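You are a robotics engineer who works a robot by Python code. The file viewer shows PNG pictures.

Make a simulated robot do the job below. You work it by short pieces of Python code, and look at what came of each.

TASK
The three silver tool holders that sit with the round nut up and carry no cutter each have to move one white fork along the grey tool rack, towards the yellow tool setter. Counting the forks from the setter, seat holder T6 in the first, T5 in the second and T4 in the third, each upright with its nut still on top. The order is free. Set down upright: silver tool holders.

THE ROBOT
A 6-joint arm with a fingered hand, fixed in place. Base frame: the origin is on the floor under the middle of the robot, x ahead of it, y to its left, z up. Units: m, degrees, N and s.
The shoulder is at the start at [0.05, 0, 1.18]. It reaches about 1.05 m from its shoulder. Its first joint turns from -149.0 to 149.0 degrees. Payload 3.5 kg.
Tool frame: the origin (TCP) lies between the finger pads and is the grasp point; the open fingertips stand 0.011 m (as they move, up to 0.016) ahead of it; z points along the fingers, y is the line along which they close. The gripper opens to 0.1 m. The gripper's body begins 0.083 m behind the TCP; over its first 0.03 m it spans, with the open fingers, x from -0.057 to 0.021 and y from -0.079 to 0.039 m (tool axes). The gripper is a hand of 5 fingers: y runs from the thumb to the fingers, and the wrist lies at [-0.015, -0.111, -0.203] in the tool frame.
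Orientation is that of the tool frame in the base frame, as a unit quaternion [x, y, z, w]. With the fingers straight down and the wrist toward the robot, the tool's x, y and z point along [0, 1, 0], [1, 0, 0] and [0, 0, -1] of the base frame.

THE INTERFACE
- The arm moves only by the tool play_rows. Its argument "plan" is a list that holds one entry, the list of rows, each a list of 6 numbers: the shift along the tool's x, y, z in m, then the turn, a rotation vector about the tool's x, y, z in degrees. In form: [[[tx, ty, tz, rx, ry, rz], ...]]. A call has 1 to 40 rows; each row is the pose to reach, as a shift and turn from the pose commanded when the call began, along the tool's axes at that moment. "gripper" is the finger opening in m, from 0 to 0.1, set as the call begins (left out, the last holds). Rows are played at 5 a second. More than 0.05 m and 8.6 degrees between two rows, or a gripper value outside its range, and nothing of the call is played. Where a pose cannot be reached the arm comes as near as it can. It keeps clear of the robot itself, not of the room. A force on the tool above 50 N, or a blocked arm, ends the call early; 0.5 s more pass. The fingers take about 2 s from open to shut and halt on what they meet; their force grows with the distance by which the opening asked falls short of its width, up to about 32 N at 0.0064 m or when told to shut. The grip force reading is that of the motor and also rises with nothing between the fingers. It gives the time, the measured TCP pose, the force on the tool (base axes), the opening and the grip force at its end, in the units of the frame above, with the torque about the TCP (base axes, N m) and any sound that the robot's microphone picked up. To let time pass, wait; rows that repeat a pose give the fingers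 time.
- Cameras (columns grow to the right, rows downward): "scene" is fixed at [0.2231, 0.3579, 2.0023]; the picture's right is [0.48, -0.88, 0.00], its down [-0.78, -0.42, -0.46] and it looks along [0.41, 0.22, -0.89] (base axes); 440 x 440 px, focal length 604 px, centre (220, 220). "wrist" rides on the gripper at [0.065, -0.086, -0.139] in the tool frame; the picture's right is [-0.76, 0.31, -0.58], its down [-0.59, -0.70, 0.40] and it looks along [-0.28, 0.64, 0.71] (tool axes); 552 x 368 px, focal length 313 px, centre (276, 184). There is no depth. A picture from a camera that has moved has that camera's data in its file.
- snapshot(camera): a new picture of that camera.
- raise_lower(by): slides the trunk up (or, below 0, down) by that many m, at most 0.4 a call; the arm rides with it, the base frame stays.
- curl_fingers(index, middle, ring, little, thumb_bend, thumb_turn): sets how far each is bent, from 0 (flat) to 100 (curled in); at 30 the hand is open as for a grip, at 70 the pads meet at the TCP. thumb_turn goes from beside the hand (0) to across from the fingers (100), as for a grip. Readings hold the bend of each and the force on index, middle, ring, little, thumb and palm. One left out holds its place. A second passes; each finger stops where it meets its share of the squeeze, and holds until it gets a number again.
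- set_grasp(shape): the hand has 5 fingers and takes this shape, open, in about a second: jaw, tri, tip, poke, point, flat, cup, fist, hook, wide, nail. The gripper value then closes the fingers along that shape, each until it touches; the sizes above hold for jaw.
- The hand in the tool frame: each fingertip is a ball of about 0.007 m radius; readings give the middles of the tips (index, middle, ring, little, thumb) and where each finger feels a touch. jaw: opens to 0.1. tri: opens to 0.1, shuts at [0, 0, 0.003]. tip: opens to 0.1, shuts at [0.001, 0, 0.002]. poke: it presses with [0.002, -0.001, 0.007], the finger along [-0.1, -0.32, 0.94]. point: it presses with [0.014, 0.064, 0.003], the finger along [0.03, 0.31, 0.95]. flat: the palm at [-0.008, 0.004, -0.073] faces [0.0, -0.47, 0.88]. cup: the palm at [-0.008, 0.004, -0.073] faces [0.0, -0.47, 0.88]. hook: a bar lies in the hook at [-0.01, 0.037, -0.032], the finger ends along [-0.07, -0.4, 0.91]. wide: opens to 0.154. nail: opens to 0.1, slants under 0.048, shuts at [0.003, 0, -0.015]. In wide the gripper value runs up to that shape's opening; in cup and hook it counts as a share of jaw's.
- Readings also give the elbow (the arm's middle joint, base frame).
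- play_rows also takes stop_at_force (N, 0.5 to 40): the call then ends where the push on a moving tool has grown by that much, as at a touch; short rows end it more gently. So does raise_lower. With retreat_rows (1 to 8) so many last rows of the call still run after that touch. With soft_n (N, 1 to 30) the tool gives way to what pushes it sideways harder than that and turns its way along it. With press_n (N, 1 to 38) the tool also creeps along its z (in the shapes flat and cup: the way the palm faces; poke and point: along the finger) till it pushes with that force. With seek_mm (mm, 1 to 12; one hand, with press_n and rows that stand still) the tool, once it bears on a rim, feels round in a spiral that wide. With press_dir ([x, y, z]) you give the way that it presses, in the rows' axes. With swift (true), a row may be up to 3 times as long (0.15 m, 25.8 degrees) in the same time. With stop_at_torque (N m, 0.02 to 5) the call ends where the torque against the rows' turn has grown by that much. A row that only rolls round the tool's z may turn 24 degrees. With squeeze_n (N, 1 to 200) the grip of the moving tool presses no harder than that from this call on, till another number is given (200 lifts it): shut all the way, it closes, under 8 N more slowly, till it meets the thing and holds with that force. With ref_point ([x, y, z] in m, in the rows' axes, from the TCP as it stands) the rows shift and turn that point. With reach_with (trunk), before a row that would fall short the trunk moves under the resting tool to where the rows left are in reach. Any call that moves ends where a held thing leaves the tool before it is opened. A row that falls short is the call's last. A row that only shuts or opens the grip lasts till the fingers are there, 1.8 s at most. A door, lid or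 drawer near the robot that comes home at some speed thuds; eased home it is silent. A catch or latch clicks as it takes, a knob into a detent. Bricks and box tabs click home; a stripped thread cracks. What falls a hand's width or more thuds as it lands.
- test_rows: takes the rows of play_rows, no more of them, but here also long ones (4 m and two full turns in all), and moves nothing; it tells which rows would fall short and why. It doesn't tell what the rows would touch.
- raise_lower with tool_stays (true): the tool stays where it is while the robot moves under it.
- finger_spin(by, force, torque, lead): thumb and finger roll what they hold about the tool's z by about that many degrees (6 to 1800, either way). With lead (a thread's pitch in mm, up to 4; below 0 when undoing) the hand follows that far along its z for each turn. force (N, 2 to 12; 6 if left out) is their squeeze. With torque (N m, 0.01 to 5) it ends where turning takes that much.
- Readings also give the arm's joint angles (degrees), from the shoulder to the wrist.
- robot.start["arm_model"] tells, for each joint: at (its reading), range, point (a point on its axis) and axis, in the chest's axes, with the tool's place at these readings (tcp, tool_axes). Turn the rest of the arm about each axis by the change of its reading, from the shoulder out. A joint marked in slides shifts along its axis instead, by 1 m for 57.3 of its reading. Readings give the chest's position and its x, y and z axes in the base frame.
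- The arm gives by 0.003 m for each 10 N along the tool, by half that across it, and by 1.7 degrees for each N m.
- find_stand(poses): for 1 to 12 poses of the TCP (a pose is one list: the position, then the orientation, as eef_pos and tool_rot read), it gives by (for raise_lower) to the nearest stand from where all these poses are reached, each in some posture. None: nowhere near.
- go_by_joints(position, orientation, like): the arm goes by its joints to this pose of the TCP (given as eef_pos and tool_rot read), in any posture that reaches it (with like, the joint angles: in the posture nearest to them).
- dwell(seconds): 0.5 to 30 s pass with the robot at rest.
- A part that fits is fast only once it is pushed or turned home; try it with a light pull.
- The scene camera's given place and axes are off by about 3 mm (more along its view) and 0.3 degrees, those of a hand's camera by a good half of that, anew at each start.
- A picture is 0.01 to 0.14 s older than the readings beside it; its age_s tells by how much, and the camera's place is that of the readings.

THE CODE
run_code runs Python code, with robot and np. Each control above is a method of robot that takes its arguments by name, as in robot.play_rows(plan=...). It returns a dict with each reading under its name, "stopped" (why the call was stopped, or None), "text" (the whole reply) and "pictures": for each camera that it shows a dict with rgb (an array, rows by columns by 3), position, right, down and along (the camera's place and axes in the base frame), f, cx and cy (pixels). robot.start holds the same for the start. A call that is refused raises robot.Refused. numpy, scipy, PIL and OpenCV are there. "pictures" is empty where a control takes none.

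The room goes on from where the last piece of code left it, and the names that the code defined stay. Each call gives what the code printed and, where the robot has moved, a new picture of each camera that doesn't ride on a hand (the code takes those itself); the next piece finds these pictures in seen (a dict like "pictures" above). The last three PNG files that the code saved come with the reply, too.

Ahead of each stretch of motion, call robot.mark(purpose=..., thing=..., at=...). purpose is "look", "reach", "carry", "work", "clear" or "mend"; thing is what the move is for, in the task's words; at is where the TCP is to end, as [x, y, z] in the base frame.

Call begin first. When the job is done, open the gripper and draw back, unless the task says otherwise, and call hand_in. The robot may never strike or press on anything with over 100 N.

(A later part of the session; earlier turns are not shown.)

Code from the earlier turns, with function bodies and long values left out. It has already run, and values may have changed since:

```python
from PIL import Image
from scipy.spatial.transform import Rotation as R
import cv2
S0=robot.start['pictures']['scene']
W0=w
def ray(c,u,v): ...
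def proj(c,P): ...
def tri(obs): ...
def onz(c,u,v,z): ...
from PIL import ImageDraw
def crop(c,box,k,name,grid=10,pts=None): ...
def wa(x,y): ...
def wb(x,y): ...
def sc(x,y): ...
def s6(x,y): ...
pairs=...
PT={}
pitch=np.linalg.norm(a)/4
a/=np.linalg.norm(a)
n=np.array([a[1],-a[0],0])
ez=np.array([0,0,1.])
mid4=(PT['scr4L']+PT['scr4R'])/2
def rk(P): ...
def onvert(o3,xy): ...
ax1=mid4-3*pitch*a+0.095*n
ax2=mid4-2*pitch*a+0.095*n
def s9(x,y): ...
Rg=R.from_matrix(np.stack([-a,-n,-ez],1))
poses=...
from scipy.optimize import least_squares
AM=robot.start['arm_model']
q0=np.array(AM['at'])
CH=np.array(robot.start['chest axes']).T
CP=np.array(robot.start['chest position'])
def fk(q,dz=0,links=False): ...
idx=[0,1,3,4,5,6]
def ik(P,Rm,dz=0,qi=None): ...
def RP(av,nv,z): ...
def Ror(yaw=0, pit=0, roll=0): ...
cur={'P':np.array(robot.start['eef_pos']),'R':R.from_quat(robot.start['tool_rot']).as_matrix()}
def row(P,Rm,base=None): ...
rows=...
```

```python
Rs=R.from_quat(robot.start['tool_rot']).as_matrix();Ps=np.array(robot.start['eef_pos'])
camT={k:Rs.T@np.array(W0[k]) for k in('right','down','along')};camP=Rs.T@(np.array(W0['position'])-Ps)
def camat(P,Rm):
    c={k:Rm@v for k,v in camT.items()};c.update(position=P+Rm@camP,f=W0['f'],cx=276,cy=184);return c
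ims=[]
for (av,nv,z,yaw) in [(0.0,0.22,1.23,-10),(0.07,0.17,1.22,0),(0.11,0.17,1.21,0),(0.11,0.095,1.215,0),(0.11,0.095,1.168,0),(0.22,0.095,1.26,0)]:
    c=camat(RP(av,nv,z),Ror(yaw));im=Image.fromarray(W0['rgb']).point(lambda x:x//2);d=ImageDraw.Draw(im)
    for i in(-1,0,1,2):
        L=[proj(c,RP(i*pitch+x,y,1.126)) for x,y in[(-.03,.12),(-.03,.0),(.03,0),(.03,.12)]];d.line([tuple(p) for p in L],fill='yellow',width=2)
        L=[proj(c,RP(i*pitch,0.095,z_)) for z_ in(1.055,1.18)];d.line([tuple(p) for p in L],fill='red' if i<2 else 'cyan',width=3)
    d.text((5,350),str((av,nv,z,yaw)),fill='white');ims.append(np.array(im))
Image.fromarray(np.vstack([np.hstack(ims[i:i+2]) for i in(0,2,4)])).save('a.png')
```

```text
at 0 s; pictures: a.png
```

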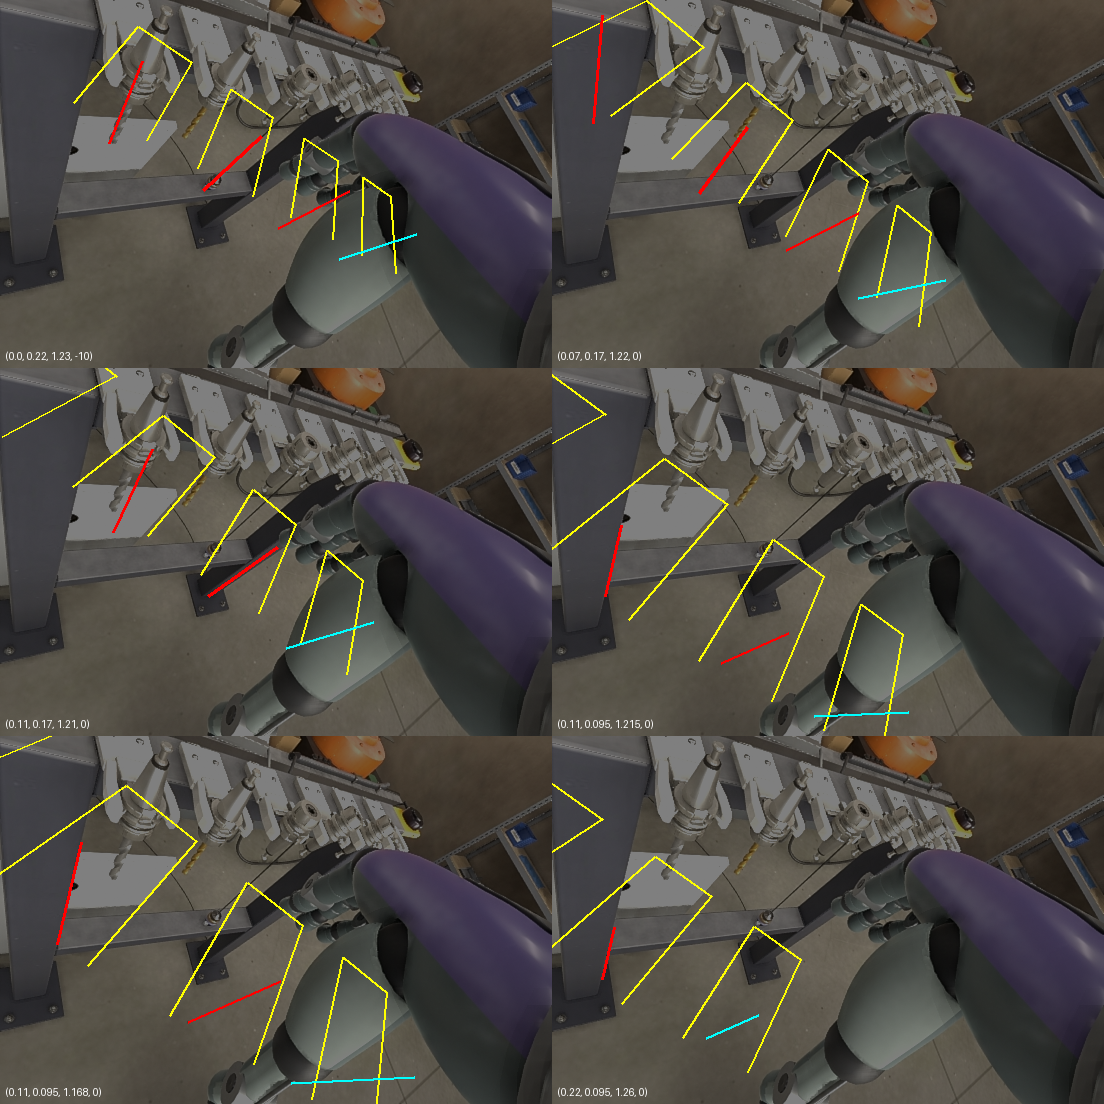

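```python
from scipy.spatial.transform import Slerp
from scipy.interpolate import PchipInterpolator
def show(r):
    keys=['clock','eef_pos','wrist_force','wrist_torque','opening','grip_force','finger forces']
    print(' | '.join(f"{k}: {r.get(k)}" for k in keys),'| stopped:',r.get('stopped'),'| rack',rk(np.array(r['eef_pos'])))
    ex=[l for l in r['text'].split('\n') if not any(l.startswith(k) for k in keys+['tool_rot','shape','bend','fingertips','joint angles','elbow','trunk travel','chest'])]
    if ex: print('   ',ex)
def meas(r): return np.array(r['eef_pos']),R.from_quat(r['tool_rot']).as_matrix()
def path(wps,vmax=0.04,wmax=6.5,nmin=3):
    Pw=[cur['P']]+[np.asarray(p,float) for p,_ in wps];Rw=[cur['R']]+[r_ for _,r_ in wps]
    rv=[R.from_matrix(Rw[0].T@r_).as_rotvec() for r_ in Rw]
    L=[0]
    for i in range(1,len(Pw)):
        L.append(L[-1]+max(np.linalg.norm(Pw[i]-Pw[i-1])/vmax,np.degrees(np.linalg.norm(rv[i]-rv[i-1]))/wmax,1e-3))
    X=np.array([np.r_[rk(p),v] for p,v in zip(Pw,rv)]);f=PchipInterpolator(L,X)
    N=max(nmin,int(np.ceil(L[-1]*1.35)))
    while True:
        t=np.linspace(0,1,401);v=np.minimum(1,np.minimum(t,1-t)/0.25+0.1);s=np.r_[0,np.cumsum((v[1:]+v[:-1])/2)];s/=s[-1]
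        ss=np.interp(np.arange(1,N+1)/N,t,s)*L[-1]
        out=[(RP(*x[:3]),Rw[0]@R.from_rotvec(x[3:]).as_matrix()) for x in f(ss)]
        pp=[(Pw[0],Rw[0])]+out
        if max(np.linalg.norm(pp[i+1][0]-pp[i][0]) for i in range(N))<0.048 and max(np.degrees(R.from_matrix(pp[i][1].T@pp[i+1][1]).magnitude()) for i in range(N))<8.3: return out
        N+=1
def play(ps,**kw):
    global last
    r=robot.play_rows(plan=[[row(p,r_) for p,r_ in ps]],**kw);last=r
    if r['stopped']: cur['P'],cur['R']=meas(r)
    else: cur['P'],cur['R']=np.array(ps[-1][0]),ps[-1][1]
    show(r);return r
def go(wps,vmax=0.04,wmax=6.5,nmin=3,**kw): return play(path(wps,vmax,wmax,nmin),**kw)
def mark(p,t,P): robot.mark(purpose=p,thing=t,at=[round(float(x),4) for x in P])
def snap(name=None,cam='wrist',k=2):
    c=robot.snapshot(camera=cam)['pictures'][cam]
    if name: im=Image.fromarray(c['rgb']);im.resize((im.width*k,im.height*k),Image.LANCZOS).save(name)
    return c
mark('reach','holder T6 (now in the second fork)',RP(0.113,0.097,1.168))
r=robot.set_grasp(shape='tri');print(r['text'])
r=go([(RP(-0.1,0.26,1.245),Ror(-20)),(RP(0.095,0.18,1.212),Ror())])
print(r['text'])
W1=snap('wrist.png')
```

```text
clock: 0.9
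eef_pos: [0.1297, 0.7316, 1.2638]
tool_rot: [0.707, 0.708, -0.001, 0.001]
wrist_force: [-0.5, -0.1, 0.4]
wrist_torque: [0.01, 0.0, 0.02]
opening: 0.0999
grip_force: 0.1
shape: tri
bend: [31.0, 30.0, 90.0, 92.0, 29.0, 98.0]
finger forces: [0.0, 0.0, 0.0, 0.0, 0.1, 0.0]
fingertips: [[0.0088, 0.0546, -0.0003], [-0.009, 0.0569, 0.0035], [-0.0237, -0.015, -0.0349], [-0.0358, -0.0134, -0.0416], [-0.0003, -0.0578, 0.0038]]
joint angles: [-92.4, 112.1, 0.0, 16.7, -39.5, -108.8, 78.1]
elbow: [0.023, 0.6229, 1.4356]
trunk travel left (down, up): [-0.675, 0.035]
chest position: [-0.0021, 0.0025, 1.1795]
chest axes: [[1.0, 0.0, 0.0006], [0.0, 1.0, -0.0024], [-0.0006, 0.0024, 1.0]]
clock: 5.3 | eef_pos: [0.5483, 0.5271, 1.2147] | wrist_force: [0.2, 0.5, 0.3] | wrist_torque: [-0.05, 0.02, 0.0] | opening: 0.0999 | grip_force: 0.0 | finger forces: [0.0, 0.0, 0.0, 0.0, 0.0, 0.0] | stopped: None | rack [0.0972 0.1802 1.2147]
    ["joints allow a turn about the tool's z of: [90.0, -60.0]"]
clock: 5.3
eef_pos: [0.5483, 0.5271, 1.2147]
tool_rot: [0.382, 0.924, 0.0, 0.0]
wrist_force: [0.2, 0.5, 0.3]
wrist_torque: [-0.05, 0.02, 0.0]
opening: 0.0999
grip_force: 0.0
shape: tri
bend: [31.0, 30.0, 93.0, 95.0, 29.0, 98.0]
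finger forces: [0.0, 0.0, 0.0, 0.0, 0.0, 0.0]
fingertips: [[0.0088, 0.0546, -0.0003], [-0.009, 0.0569, 0.0035], [-0.0243, -0.0171, -0.0397], [-0.0332, -0.016, -0.048], [-0.0003, -0.0578, 0.0038]]
joint angles: [-45.4, 111.3, 0.0, 10.2, -0.2, -74.3, 0.2]
elbow: [0.4151, 0.3683, 1.3803]
joints allow a turn about the tool's z of: [90.0, -60.0]
trunk travel left (down, up): [-0.675, 0.035]
chest position: [0.0, 0.0021, 1.1785]
chest axes: [[1.0, 0.0, -0.0004], [0.0, 1.0, -0.0018], [0.0004, 0.0018, 1.0]]
at 5 s; pictures: scene, wrist.png
```

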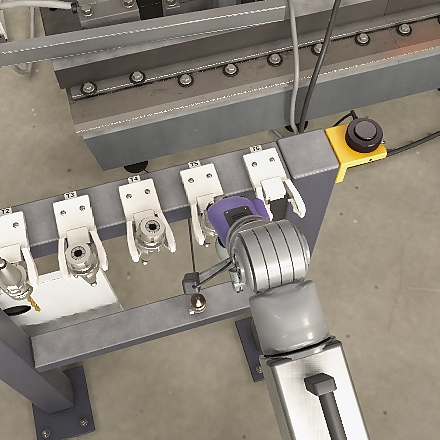

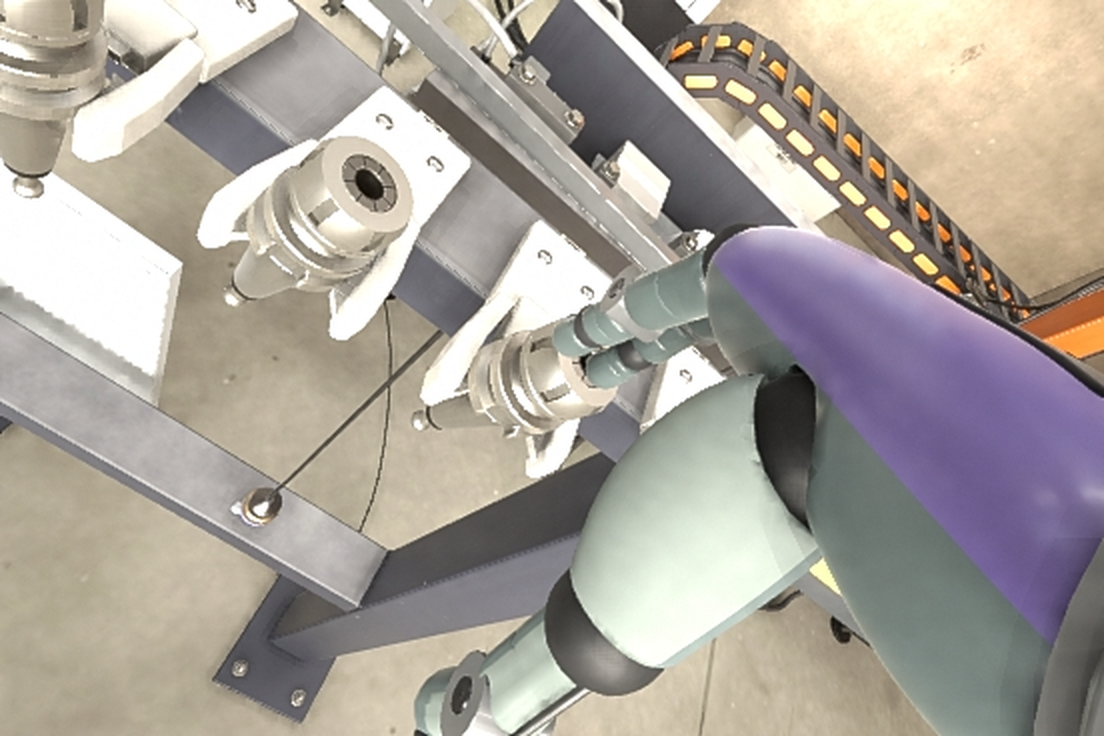

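```python
def virt(c,P,half=0.075,N=900,name=None,pts=None,lines=None,gamma=1.8):
    o=np.array(c['position']);al=P-o;dist=np.linalg.norm(al);al/=dist
    ri=np.cross(al,ez);ri/=np.linalg.norm(ri);dn=np.cross(al,ri);f=N/2/half*dist
    v=dict(position=o,right=ri,down=dn,along=al,f=f,cx=N/2,cy=N/2)
    U,V=np.meshgrid(np.arange(N)+.5,np.arange(N)+.5)
    D=o+al+((U-N/2)/f)[...,None]*ri+((V-N/2)/f)[...,None]*dn
    uv=proj(c,D).astype(np.float32)-0.5
    img=cv2.remap(c['rgb'],uv[...,0],uv[...,1],cv2.INTER_CUBIC)
    img=(255*(img/255.)**gamma).astype(np.uint8);v['rgb']=img
    if name: draw(v,name,pts,lines)
    return v
def draw(v,name,pts=None,lines=None):
    im=Image.fromarray(v['rgb']);d=ImageDraw.Draw(im)
    for p in (pts if pts is not None else []):
        x,y=proj(v,p);d.ellipse([x-2,y-2,x+2,y+2],fill=(255,0,0))
    for L in (lines or []): d.line([tuple(x) for x in proj(v,np.array(L))],fill=(255,0,0),width=1)
    if name: im.save(name)
    return im
V13=virt(W1,RP(-pitch,0.1,1.12),name='a.png')
V14=virt(W1,RP(0,0.095,1.125),name='b.png')
V15=virt(W1,RP(pitch,0.095,1.125),name='c.png')
```

```text
at 5 s; pictures: a.png, b.png, c.png
```

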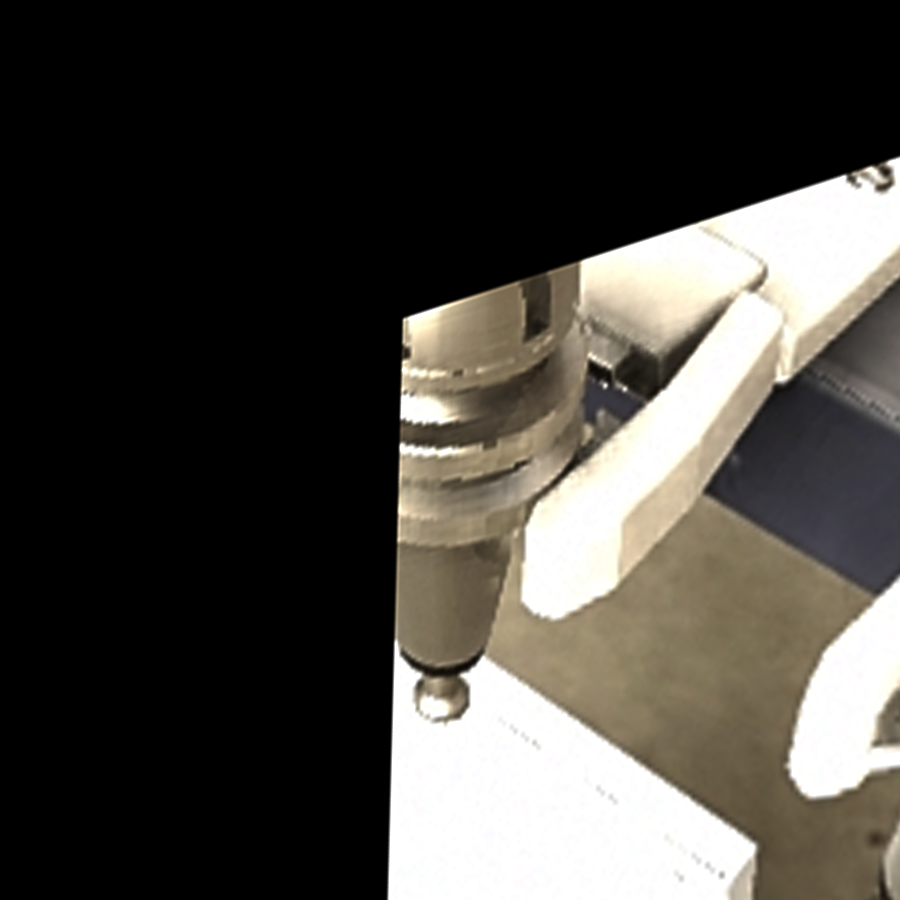

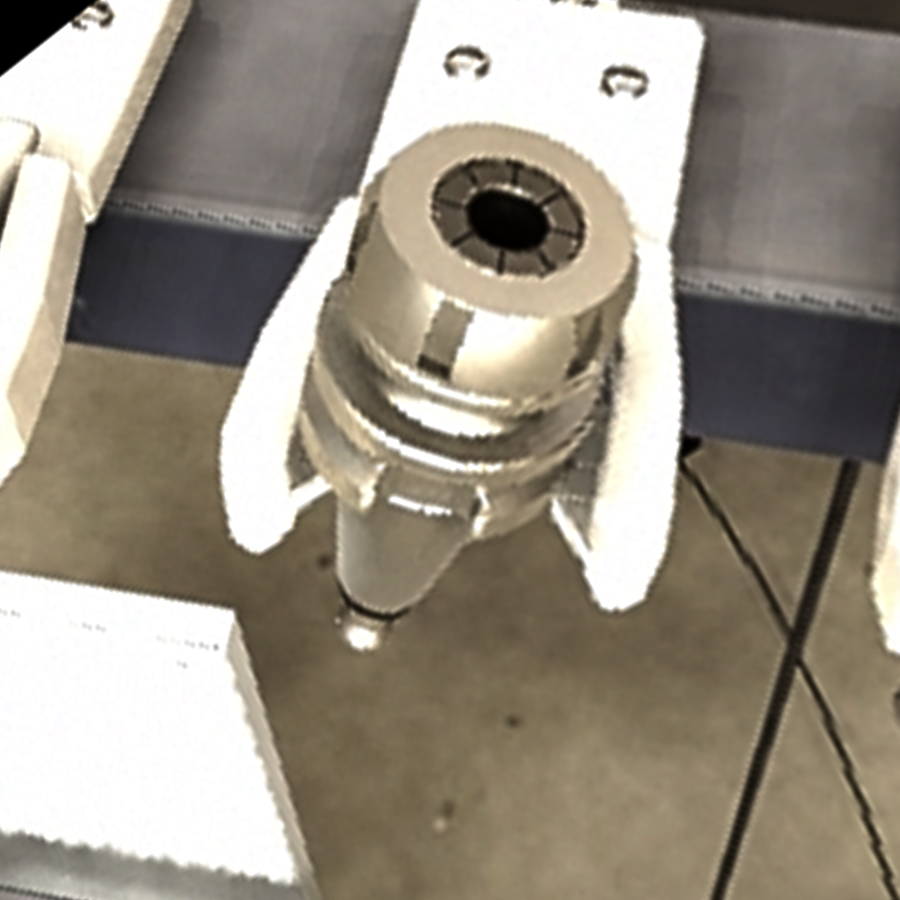

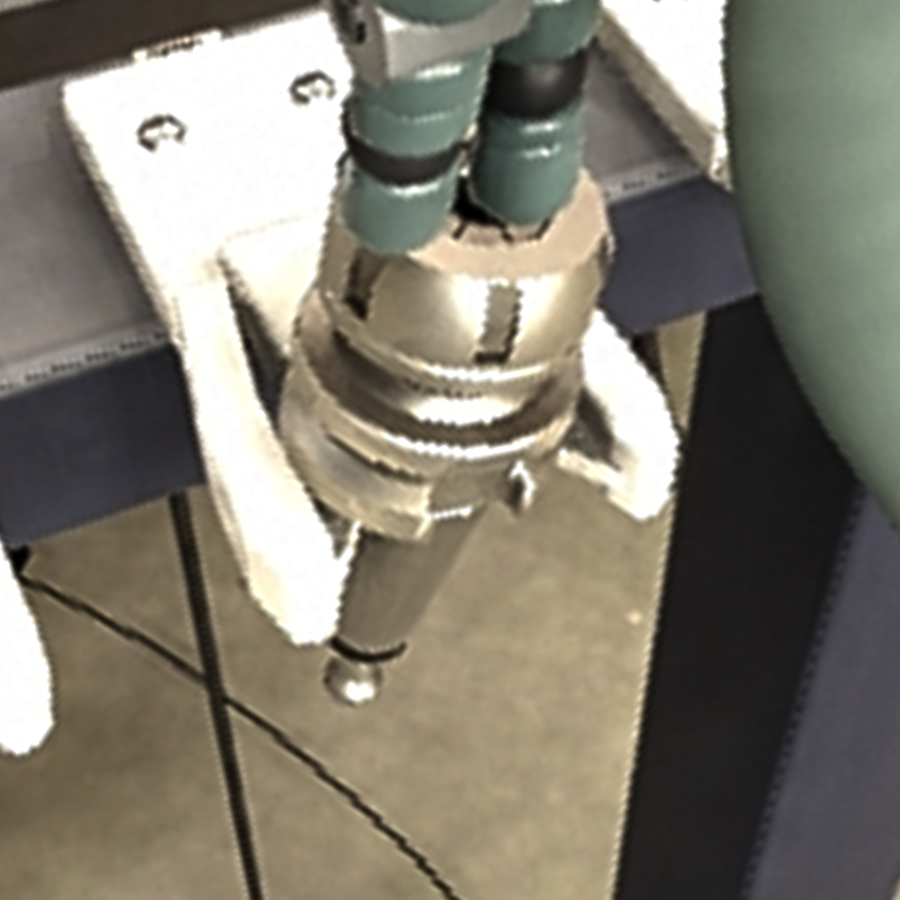

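```python
def v2c(v,c,x,y):
    o,d=ray(v,x,y);u=proj(c,o+d);return (c,u[0],u[1])
pairs['scr4L'].append(v2c(V14,W1,467,64));pairs['scr4R'].append(v2c(V14,W1,624,81))
pairs['scr3R'].append(v2c(V14,W1,91,16))
pairs['scr5L'].append(v2c(V15,W1,162,133));pairs['scr5R'].append(v2c(V15,W1,312,88))
pairs['scr6L'].append((W1,685.5/2,376/2))
pairs['nut4'].append(v2c(V14,W1,508,217))
pairs['stud4'].append(v2c(V14,W1,362,625));pairs['stud5'].append(v2c(V15,W1,354,679));pairs['stud3'].append(v2c(V13,W1,441,696))
pairs['ant']=[(S0,595/3,908/3),(W0,428/2,360/2),(W1,262/2,505/2)]
pairs['b1']=[(S0,779/3,1108/3),(W0,403/2,481/2),(W1,239/2,668/2)]
pairs['b2']=[(S0,883/3,1077/3),(W0,447/2,471/2),(W1,298/2,698/2)]
pairs['b3']=[(S0,137/3,1300/3),(W0,17/2,566/2)]
pairs['b4']=[(S0,251/3,1267/3),(W0,107/2,547/2)]
use=[k for k in pairs if not k.startswith('tip') and k!='ant']
def adj(c,x):
    M=np.stack([c['right'],c['down'],c['along']],1);M2=M@R.from_rotvec(x[3:6]).as_matrix()
    d=dict(c);d.update(position=np.array(c['position'])+M@x[:3],right=M2[:,0],down=M2[:,1],along=M2[:,2]);return d
def BA(pairs,use,wcams):
    P0=np.array([tri(pairs[k])[0] for k in use]);nw=len(wcams)
    def cams(x):
        m={id(S0):adj(S0,x[:6])}
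        for i,c in enumerate(wcams): m[id(c)]=adj(c,x[6:12]+x[12+6*i:18+6*i])
        return m
    def f(x):
        m=cams(x);P=x[12+6*nw:].reshape(-1,3);res=[]
        for k,p in zip(use,P):
            for c,u,v in pairs[k]: res+=list((proj(m[id(c)],p)-[u,v])/(0.5 if k[:3]=='scr' or k[:3]=='nut' else 0.8))
        res+=list(x[:6]/[.003,.003,.005,.005,.005,.005])+list(x[6:12]/[.0017,.0017,.003,.003,.003,.003])
        for i in range(nw): res+=list(x[12+6*i:18+6*i]/[.0005,.0005,.0005,.0012,.0012,.0012])
        zs=[p[2] for k,p in zip(use,P) if k[:3]=='scr'];res+=list((np.array(zs)-np.mean(zs))/0.0003)
        return np.array(res)
    s=least_squares(f,np.r_[np.zeros(12+6*nw),P0.ravel()],x_scale=0.001)
    print('cost',s.cost,'scene',s.x[:6],'wrist',s.x[6:12])
    return cams(s.x),dict(zip(use,s.x[12+6*nw:].reshape(-1,3))),s.x
CM,PB,xb=BA(pairs,use,[W0,W1])
for k in use: print(k,PB[k],rk(PB[k]),[np.round(proj(CM[id(c)],PB[k])-[u,v],1) for c,u,v in pairs[k]])
```

```text
cost 7.85673487255204 scene [ 0.0011 -0.0028 -0.0003 -0.0005 -0.002   0.0013] wrist [-0.0008  0.0004 -0.0008 -0.001   0.0004 -0.0005]
nut3 [0.455  0.7269 1.1774] [-0.1098  0.104   1.1774] [array([-0. , -0.1]), array([0.1, 0.1])]
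nut4 [0.5453 0.6514 1.1789] [0.0075 0.0941 1.1789] [array([ 0. , -0.5]), array([0.1, 0.2]), array([-0.1,  0.1])]
nut5 [0.6193 0.5743 1.1805] [0.1144 0.0967 1.1805] [array([-0.1, -0.5]), array([0.2, 0.4])]
stud3 [0.4542 0.726  1.0554] [-0.1097  0.1052  1.0554] [array([-0. , -0.2]), array([ 0. , -0.7]), array([-0.3,  0.3])]
stud4 [0.5263 0.6691 1.0612] [-0.0184  0.0948  1.0612] [array([ 0.1, -0. ]), array([-0.1, -0.7]), array([-0.3,  0.3])]
stud5 [0.6063 0.5935 1.0601] [0.0916 0.0922 1.0601] [array([ 0.1, -0.2]), array([-0.2, -0.4]), array([-0.2,  0.3])]
scr2R [0.463  0.8697 1.1244] [-0.2045 -0.0032  1.1244] [array([-0.1,  0.2]), array([-0. , -0.2])]
scr3R [0.5402 0.7916 1.1244] [-0.0947 -0.0021  1.1244] [array([0. , 0.2]), array([-0. ,  0.2]), array([ 0.2, -0.2])]
scr4L [0.5963 0.7356 1.1244] [-0.0155 -0.0017  1.1244] [array([0. , 0.2]), array([0. , 0.1]), array([ 0.1, -0.2])]
scr4R [0.6193 0.7135 1.1244] [ 0.0164 -0.0022  1.1244] [array([-0.1,  0.3]), array([-0. , -0.2]), array([ 0., -0.])]
scr5L [0.6732 0.6595 1.1244] [ 0.0927 -0.0017  1.1244] [array([-0.1,  0.1]), array([0.1, 0.1]), array([ 0.1, -0.1])]
scr5R [0.6959 0.6372 1.1244] [ 0.1245 -0.0019  1.1244] [array([ 0.2, -0. ]), array([-0. , -0.1]), array([-0.1, -0. ])]
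scr6L [0.7534 0.5795 1.1244] [ 0.2059 -0.0014  1.1244] [array([-0. ,  0.3]), array([-0.2, -0.1]), array([ 0.1, -0. ])]
scr6R [0.7766 0.5571 1.1244] [ 0.2383 -0.0018  1.1244] [array([-0.2,  0.4]), array([-0. , -0.2])]
drill2 [0.3842 0.8125 0.9826] [-0.2203  0.0929  0.9826] [array([0.1, 0.3]), array([-0.2, -0.3])]
b1 [0.7156 0.4809 0.0049] [0.2485 0.0953 0.0049] [array([-0.2,  0.3]), array([0.1, 0.1]), array([ 0.3, -0.1])]
b2 [0.8009 0.3949 0.009 ] [0.3696 0.0964 0.009 ] [array([-0.1,  0.1]), array([0.1, 0.2]), array([ 0.2, -0.1])]
b3 [ 0.2137  0.9879 -0.0134] [-0.4648  0.0883 -0.0134] [array([0. , 0.4]), array([-0. , -0.4])]
b4 [0.299  0.8972 0.0003] [-0.3404  0.0927  0.0003] [array([0. , 0.3]), array([-0. , -0.4])]
at 5 s; pictures: none, as the robot has not moved
```

```python
sc_=np.array([PB[k] for k in PB if k[:3]=='scr'])
c0=sc_.mean(0);u_,s_,vt=np.linalg.svd(sc_[:,:2]-c0[:2]);a=np.r_[vt[0]*np.sign(vt[0][0]),0];n=np.array([a[1],-a[0],0])
mid4=(PB['scr4L']+PB['scr4R'])/2; mid4=mid4-n*((mid4-c0)@n)
Rg=R.from_matrix(np.stack([-a,-n,-ez],1))
print(a,n,mid4)
for k in use[:15]: print(k,rk(PB[k]))
S0c,W0c,W1c=CM[id(S0)],CM[id(W0)],CM[id(W1)]
FA={2:-0.2208,3:-0.1110,4:0.0,5:0.1082,6:0.2217}
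def circ(C,ax,r,m=60):
    ax=ax/np.linalg.norm(ax);e1=np.cross(ax,n);e1/=np.linalg.norm(e1);e2=np.cross(ax,e1);t=np.linspace(0,2*np.pi,m)
    return C+r*(np.cos(t)[:,None]*e1+np.sin(t)[:,None]*e2)
def front(L,cam,C,ax):
    d=np.array(cam['position'])-C;d=d-(d@ax)*ax;d/=np.linalg.norm(d)
    e=np.cross(ax,d);r=np.linalg.norm(L[0]-C);t=np.linspace(-1.7,1.7,40)
    return C+r*(np.cos(t)[:,None]*d+np.sin(t)[:,None]*e)
def hl(top,stud,cam,prof):
    ax=(top-stud)/np.linalg.norm(top-stud);out=[]
    for j,(dd,r_) in enumerate(prof):
        C=top-ax*dd;L=circ(C,ax,r_);out.append(L if j==0 else front(L,cam,C,ax))
    return out
for i in(3,4,5):
    d=PB[f'nut{i}']-PB[f'stud{i}'];print(i,np.linalg.norm(d),np.degrees(np.arctan2(d@a,d[2])),np.degrees(np.arctan2(d@n,d[2])))
prof=[(0,0.018),(0.020,0.021),(0.035,0.023),(0.043,0.023),(0.051,0.023),(0.055,0.023),(0.105,0.009)]
V14=virt(W1c,RP(0,0.095,1.135),half=0.06);draw(V14,'a.png',lines=hl(PB['nut4'],PB['stud4'],V14,prof))
V15=virt(W1c,RP(FA[5],0.095,1.135),half=0.06);draw(V15,'b.png',lines=hl(PB['nut5'],PB['stud5'],V15,prof))
V13=virt(W1c,RP(FA[3],0.095,1.125),half=0.06);draw(V13,'c.png',lines=hl(PB['nut3'],PB['stud3'],V13,prof))
```

```text
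[ 0.7085 -0.7058  0.    ] [-0.7058 -0.7085  0.    ] [0.6079 0.7247 1.1244]
nut3 [-0.1099  0.1064  1.1774]
nut4 [0.0073 0.0962 1.1789]
nut5 [0.1142 0.0985 1.1805]
stud3 [-0.1099  0.1076  1.0554]
stud4 [-0.0186  0.0969  1.0612]
stud5 [0.0914 0.0941 1.0601]
scr2R [-0.205  -0.0005  1.1244]
scr3R [-0.0952  0.0003  1.1244]
scr4L [-0.0159  0.0005  1.1244]
scr4R [ 0.0159 -0.0001  1.1244]
scr5L [0.0923 0.0001 1.1244]
scr5R [ 0.1241 -0.0002  1.1244]
scr6L [0.2055 0.0002 1.1244]
scr6R [ 0.2378 -0.0003  1.1244]
drill2 [-0.2205  0.0957  0.9826]
3 0.12206066110817297 -0.028875704864320693 -0.5635102454330126
4 0.12052846927700739 12.418524852375942 -0.37622235147732264
5 0.12264770256519239 10.731131823587601 2.118002841367729
at 5 s; pictures: a.png, b.png, c.png
```

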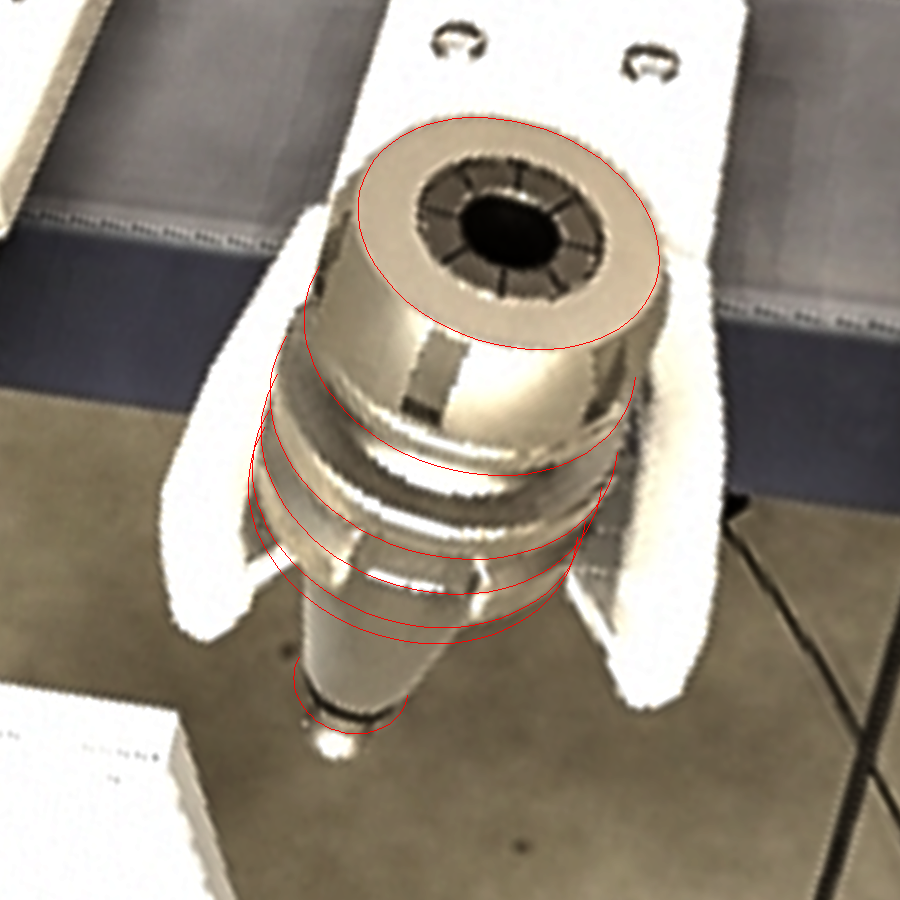

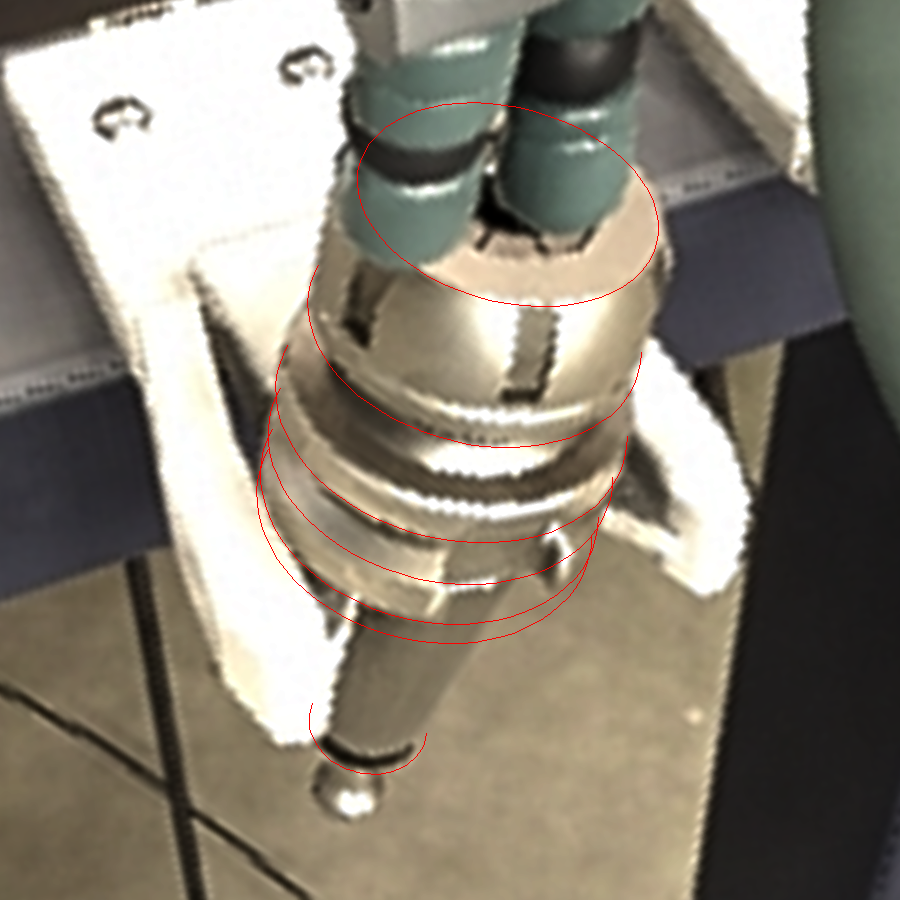

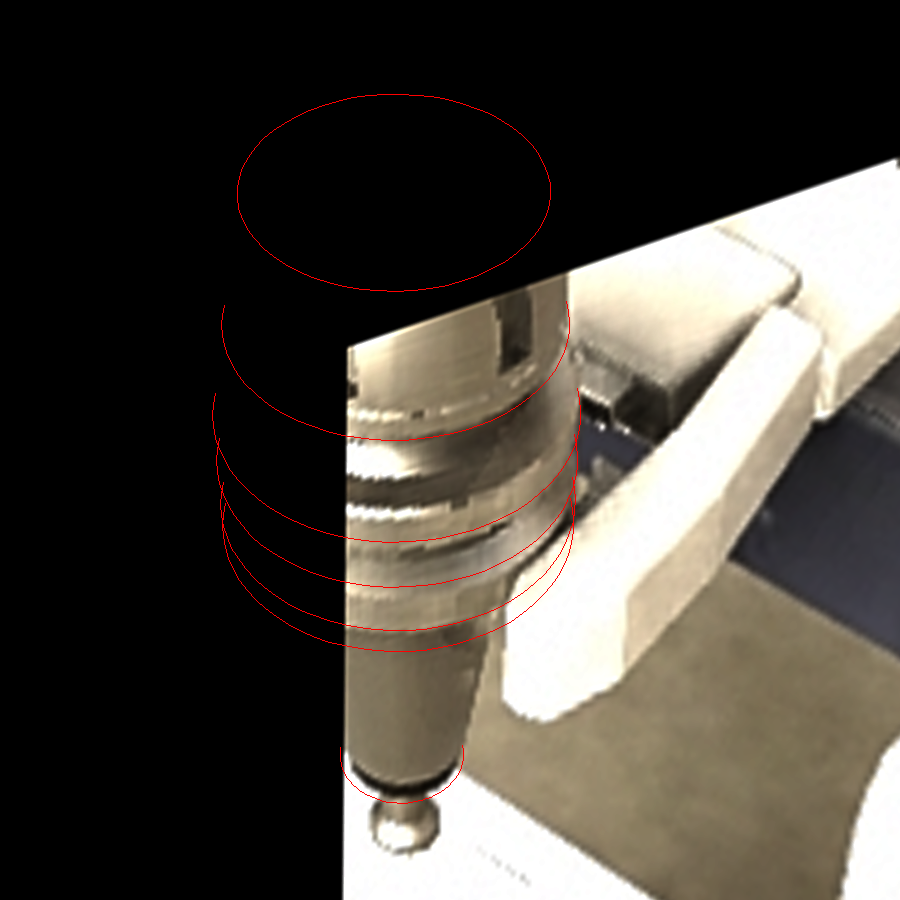

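```python
FA[1]=-0.331
def shifted(c,i):
    d=dict(c);d['position']=np.array(c['position'])-FA[i]*a;return d
Cf=RP(0,0.095,1.125)
views={'S6':shifted(S0c,6),'W14':shifted(W1c,4),'W15':shifted(W1c,5),'W13':shifted(W1c,3),'W01':shifted(W0c,1),'W02':shifted(W0c,2)}
VV={k:virt(c,Cf,half=0.05,N=700,gamma=3.0) for k,c in views.items()}
def gridimg(v,step=50):
    im=Image.fromarray(v['rgb']);d=ImageDraw.Draw(im)
    for x in range(0,im.width,step):
        d.line([(x,0),(x,6)],fill='red');d.text((x+2,6),str(x),fill='red');d.line([(0,x),(6,x)],fill='red');d.text((8,x),str(x),fill='red')
    return np.array(im)
Image.fromarray(np.hstack([gridimg(VV['S6']),gridimg(VV['W14'])])).save('a.png')
Image.fromarray(np.hstack([gridimg(VV['W15']),gridimg(VV['W13'])])).save('b.png')
Image.fromarray(np.hstack([gridimg(VV['W01']),gridimg(VV['W02'])])).save('c.png')
```

```text
at 5 s; pictures: a.png, b.png, c.png
```

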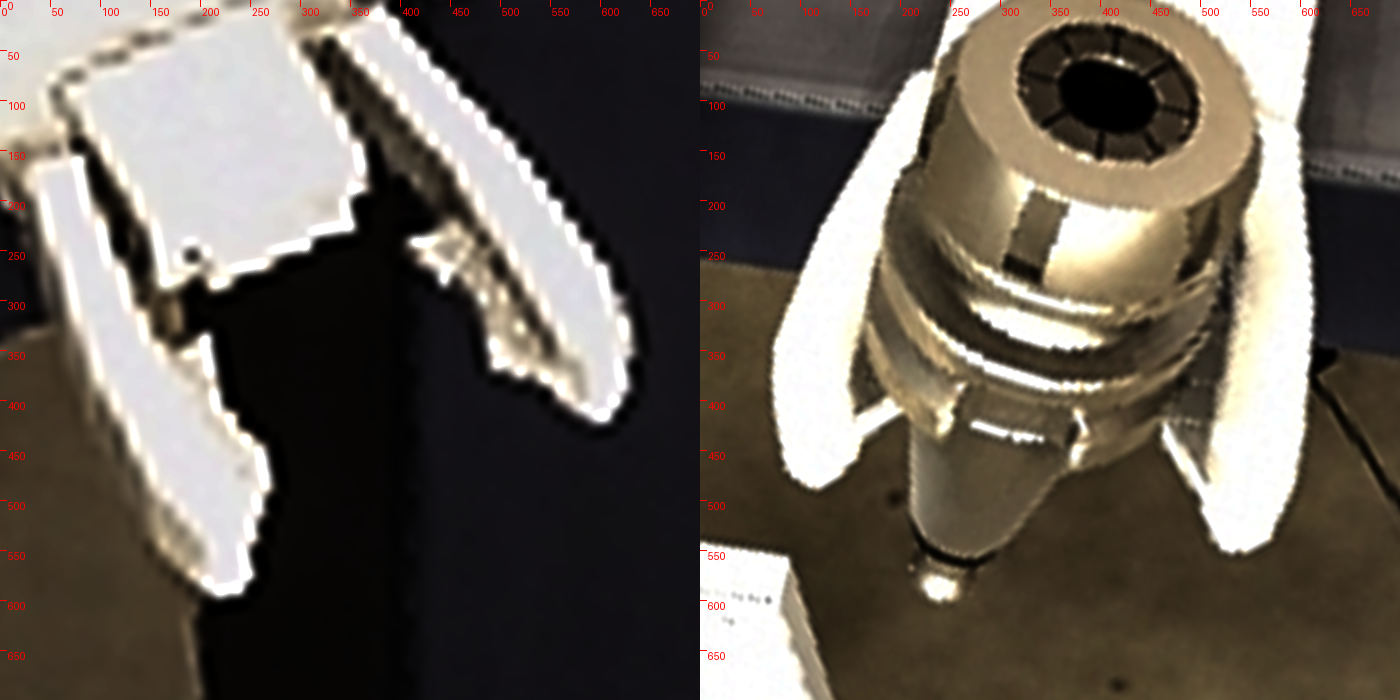

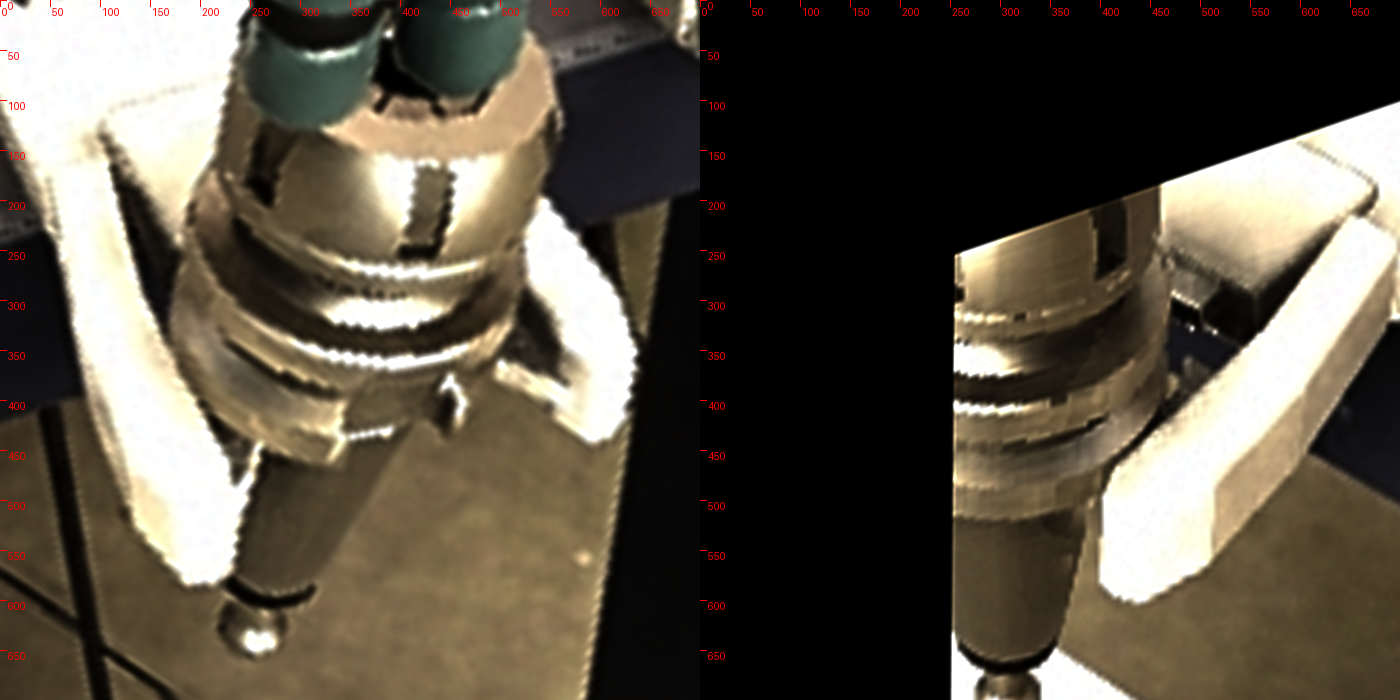

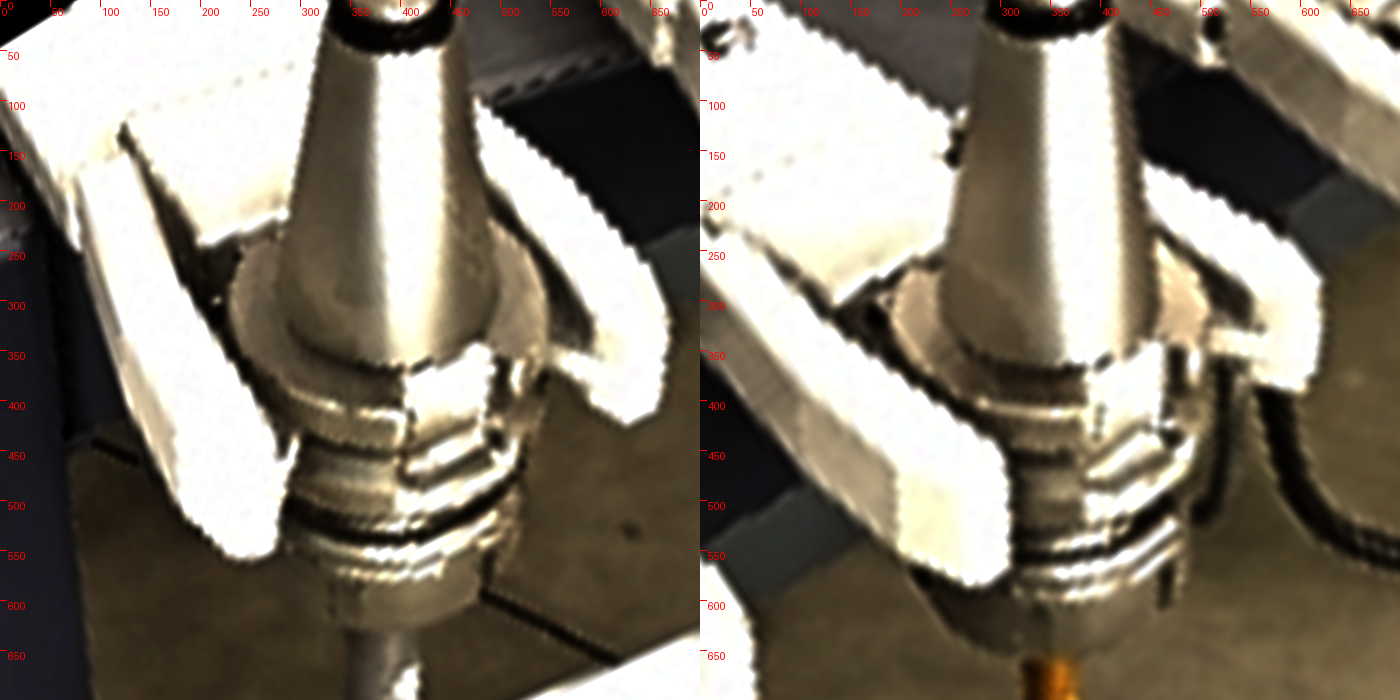

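```python
ft={'ribRtip':[('S6',497,365),('W14',465,425),('W15',497,368),('W01',550,355),('W02',515,335)],
'ribLtip':[('S6',266,480),('W14',200,405),('W15',258,447),('W01',295,440)],
'armRtipbot':[('S6',600,418),('W14',545,548),('W15',595,440),('W01',630,422),('W13',435,600)],
'armLtipbot':[('S6',225,595),('W14',115,487),('W15',200,583),('W01',245,558),('W02',280,585)],
'armRroot_in':[('S6',335,35),('W13',645,218)],
'armLroot_in':[('S6',80,160),('W15',103,165),('W01',125,155)],
'tongFL':[('S6',165,288),('W01',200,247),('W02',137,303)],
'tongFR':[('S6',365,188),('W13',555,288)],
'tongBL':[('S6',58,88),('W15',102,120),('W01',122,125)],
'ribRback':[('S6',412,242),('W13',480,365)],
'armRintip':[('S6',585,385),('W14',512,470),('W15',565,375),('W01',597,335),('W13',403,490)],
}
for k,o in ft.items():
    P,e=tri([(VV[c],x,y) for c,x,y in o]);print(k,rk(P),[list(x) for x in np.array(e).astype(int).tolist()])
# overlay taper-up holder profile at fork 1, 2
for k in('W01','W02'):
    v=VV[k];L=[]
    for z,r_ in((1.137,0.023),(1.137,0.016),(1.131,0.023),(1.122,0.023),(1.115,0.023)):
        C=RP(0,0.0957,z);L.append(front(circ(C,ez,r_),v,C,ez) if z<1.136 else circ(C,ez,r_))
    v['im']=np.array(draw(v,None,lines=L))
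Image.fromarray(np.hstack([VV['W01']['im'],VV['W02']['im']])).save('c.png')
```

```text
ribRtip [0.0185 0.1094 1.1282] [[15, -2], [0, 12], [15, -1], [-37, 4], [-1, -11]]
ribLtip [-0.0187  0.1096  1.1281] [[16, -6], [-2, -6], [9, 7], [-22, 4]]
armRtipbot [0.0314 0.116  1.1137] [[11, -7], [0, 1], [11, -5], [-21, 9], [-4, 0]]
armLtipbot [-0.0302  0.1158  1.1134] [[7, -5], [1, -4], [10, -4], [-27, 14], [10, -3]]
armRroot_in [0.0208 0.0518 1.1325] [[0, 2], [1, -1]]
armLroot_in [-0.0213  0.0567  1.1379] [[12, 1], [8, -10], [-19, 9]]
tongFL [-0.0186  0.0753  1.1328] [[4, -17], [-26, 16], [21, -4]]
tongFR [0.0156 0.0702 1.1262] [[-1, -17], [-13, 11]]
tongBL [-0.0159  0.0393  1.1288] [[14, 0], [9, -6], [-22, 6]]
ribRback [0.016  0.0843 1.1248] [[0, 5], [4, -4]]
armRintip [0.0256 0.1168 1.1328] [[-2, -18], [-1, 0], [20, -7], [-12, 19], [-8, 0]]
at 5 s; pictures: c.png
```

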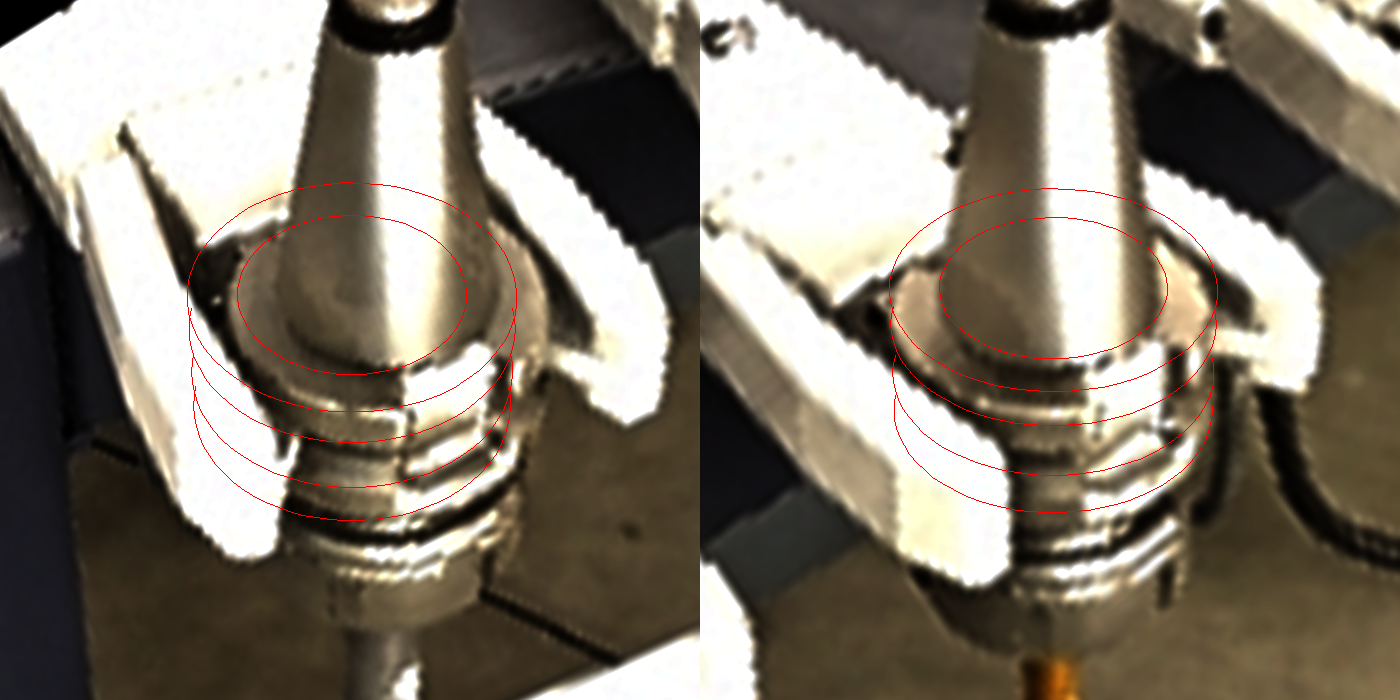

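```python
def Rax(ax):
    z=-ax/np.linalg.norm(ax);y=-n-(-n@z)*z;y/=np.linalg.norm(y);return np.stack([np.cross(y,z),y,z],1)
cur['P'],cur['R']=meas(last)
ax5=PB['nut5']-PB['stud5'];ax5/=np.linalg.norm(ax5)
G5=PB['nut5']-0.005*ax5;R5=Rax(ax5)
wp=[(G5+0.036*ax5+0.012*n,R5),(G5+0.018*ax5,R5),(G5,R5)]
ps=path(wp,vmax=0.022)
for p,_ in ps: print(rk(p))
mark('reach','holder T6 (now in the second fork)',G5)
r=play(ps,gripper=0.07)
print(r['fingertips'],rk(G5),r['tool_rot'],R.from_matrix(R5).as_quat())
W2=snap('wrist.png')
```

```text
[0.1021 0.1725 1.2147]
[0.1111 0.1522 1.2143]
[0.1172 0.1329 1.2133]
[0.1198 0.1165 1.2117]
[0.1183 0.102  1.2017]
[0.1148 0.0985 1.1838]
[0.1133 0.0984 1.1756]
clock: 7.2 | eef_pos: [0.619, 0.5764, 1.1763] | wrist_force: [0.2, -0.7, 0.3] | wrist_torque: [-0.02, 0.01, -0.02] | opening: 0.07 | grip_force: 0.0 | finger forces: [0.0, 0.1, 0.0, 0.1, 0.0, 0.1] | stopped: None | rack [0.1125 0.0972 1.1763]
    ["joints allow a turn about the tool's z of: [90.0, -60.0]"]
[[0.0084, 0.0419, 0.0045], [-0.0087, 0.0429, 0.0034], [-0.0238, -0.0181, -0.041], [-0.0333, -0.0159, -0.0486], [-0.0004, -0.0432, 0.0026]] [0.1133 0.0984 1.1756] [0.38, 0.92, 0.053, -0.082] [ 0.3816  0.9194  0.0524 -0.0795]
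at 7 s; pictures: scene, wrist.png
```

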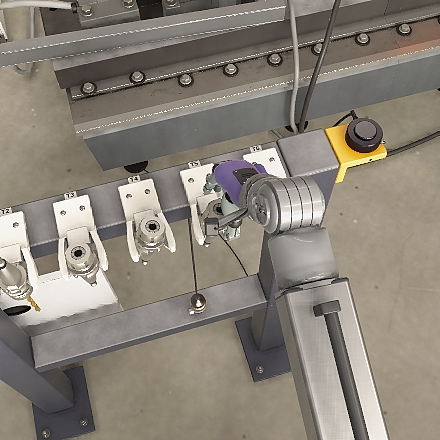

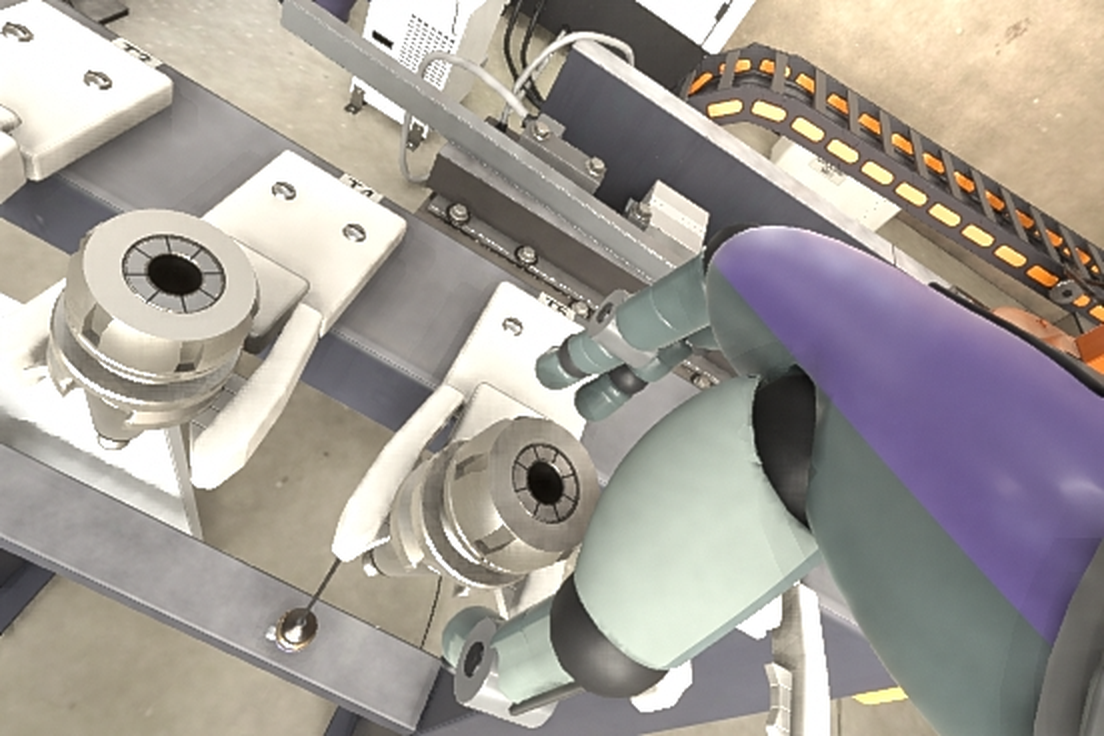

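```python
W2c=adj(W2,xb[6:12])
prof=[(0,0.018),(0.008,0.0205),(0.019,0.0205),(0.029,0.023),(0.036,0.023),(0.045,0.023),(0.051,0.023)]
V25=virt(W2c,RP(FA[5],0.095,1.15),half=0.05,gamma=2);draw(V25,'a.png',lines=hl(PB['nut5'],PB['stud5'],V25,prof),pts=[PB['nut5'],PB['stud5']])
V24=virt(W2c,RP(FA[4],0.095,1.145),half=0.05,gamma=2);draw(V24,'b.png',lines=hl(PB['nut4'],PB['stud4'],V24,prof[:1]),pts=[PB['nut4'],PB['stud4']])
V26=virt(W2c,RP(FA[6],0.095,1.125),half=0.05,gamma=3);draw(V26,'c.png')
for k in('scr4L','scr4R','scr5L','scr3R','nut4','nut5','stud5'): print(k,proj(W2c,PB[k])*2)
```

```text
scr4L [283.7305 198.1093]
scr4R [354.3807 238.5003]
scr5L [511.7579 331.7829]
scr3R [98.4343 88.6268]
nut4 [176.1667 284.0209]
nut5 [541.9439 490.8287]
stud5 [373.4931 568.4105]
at 7 s; pictures: a.png, b.png, c.png
```

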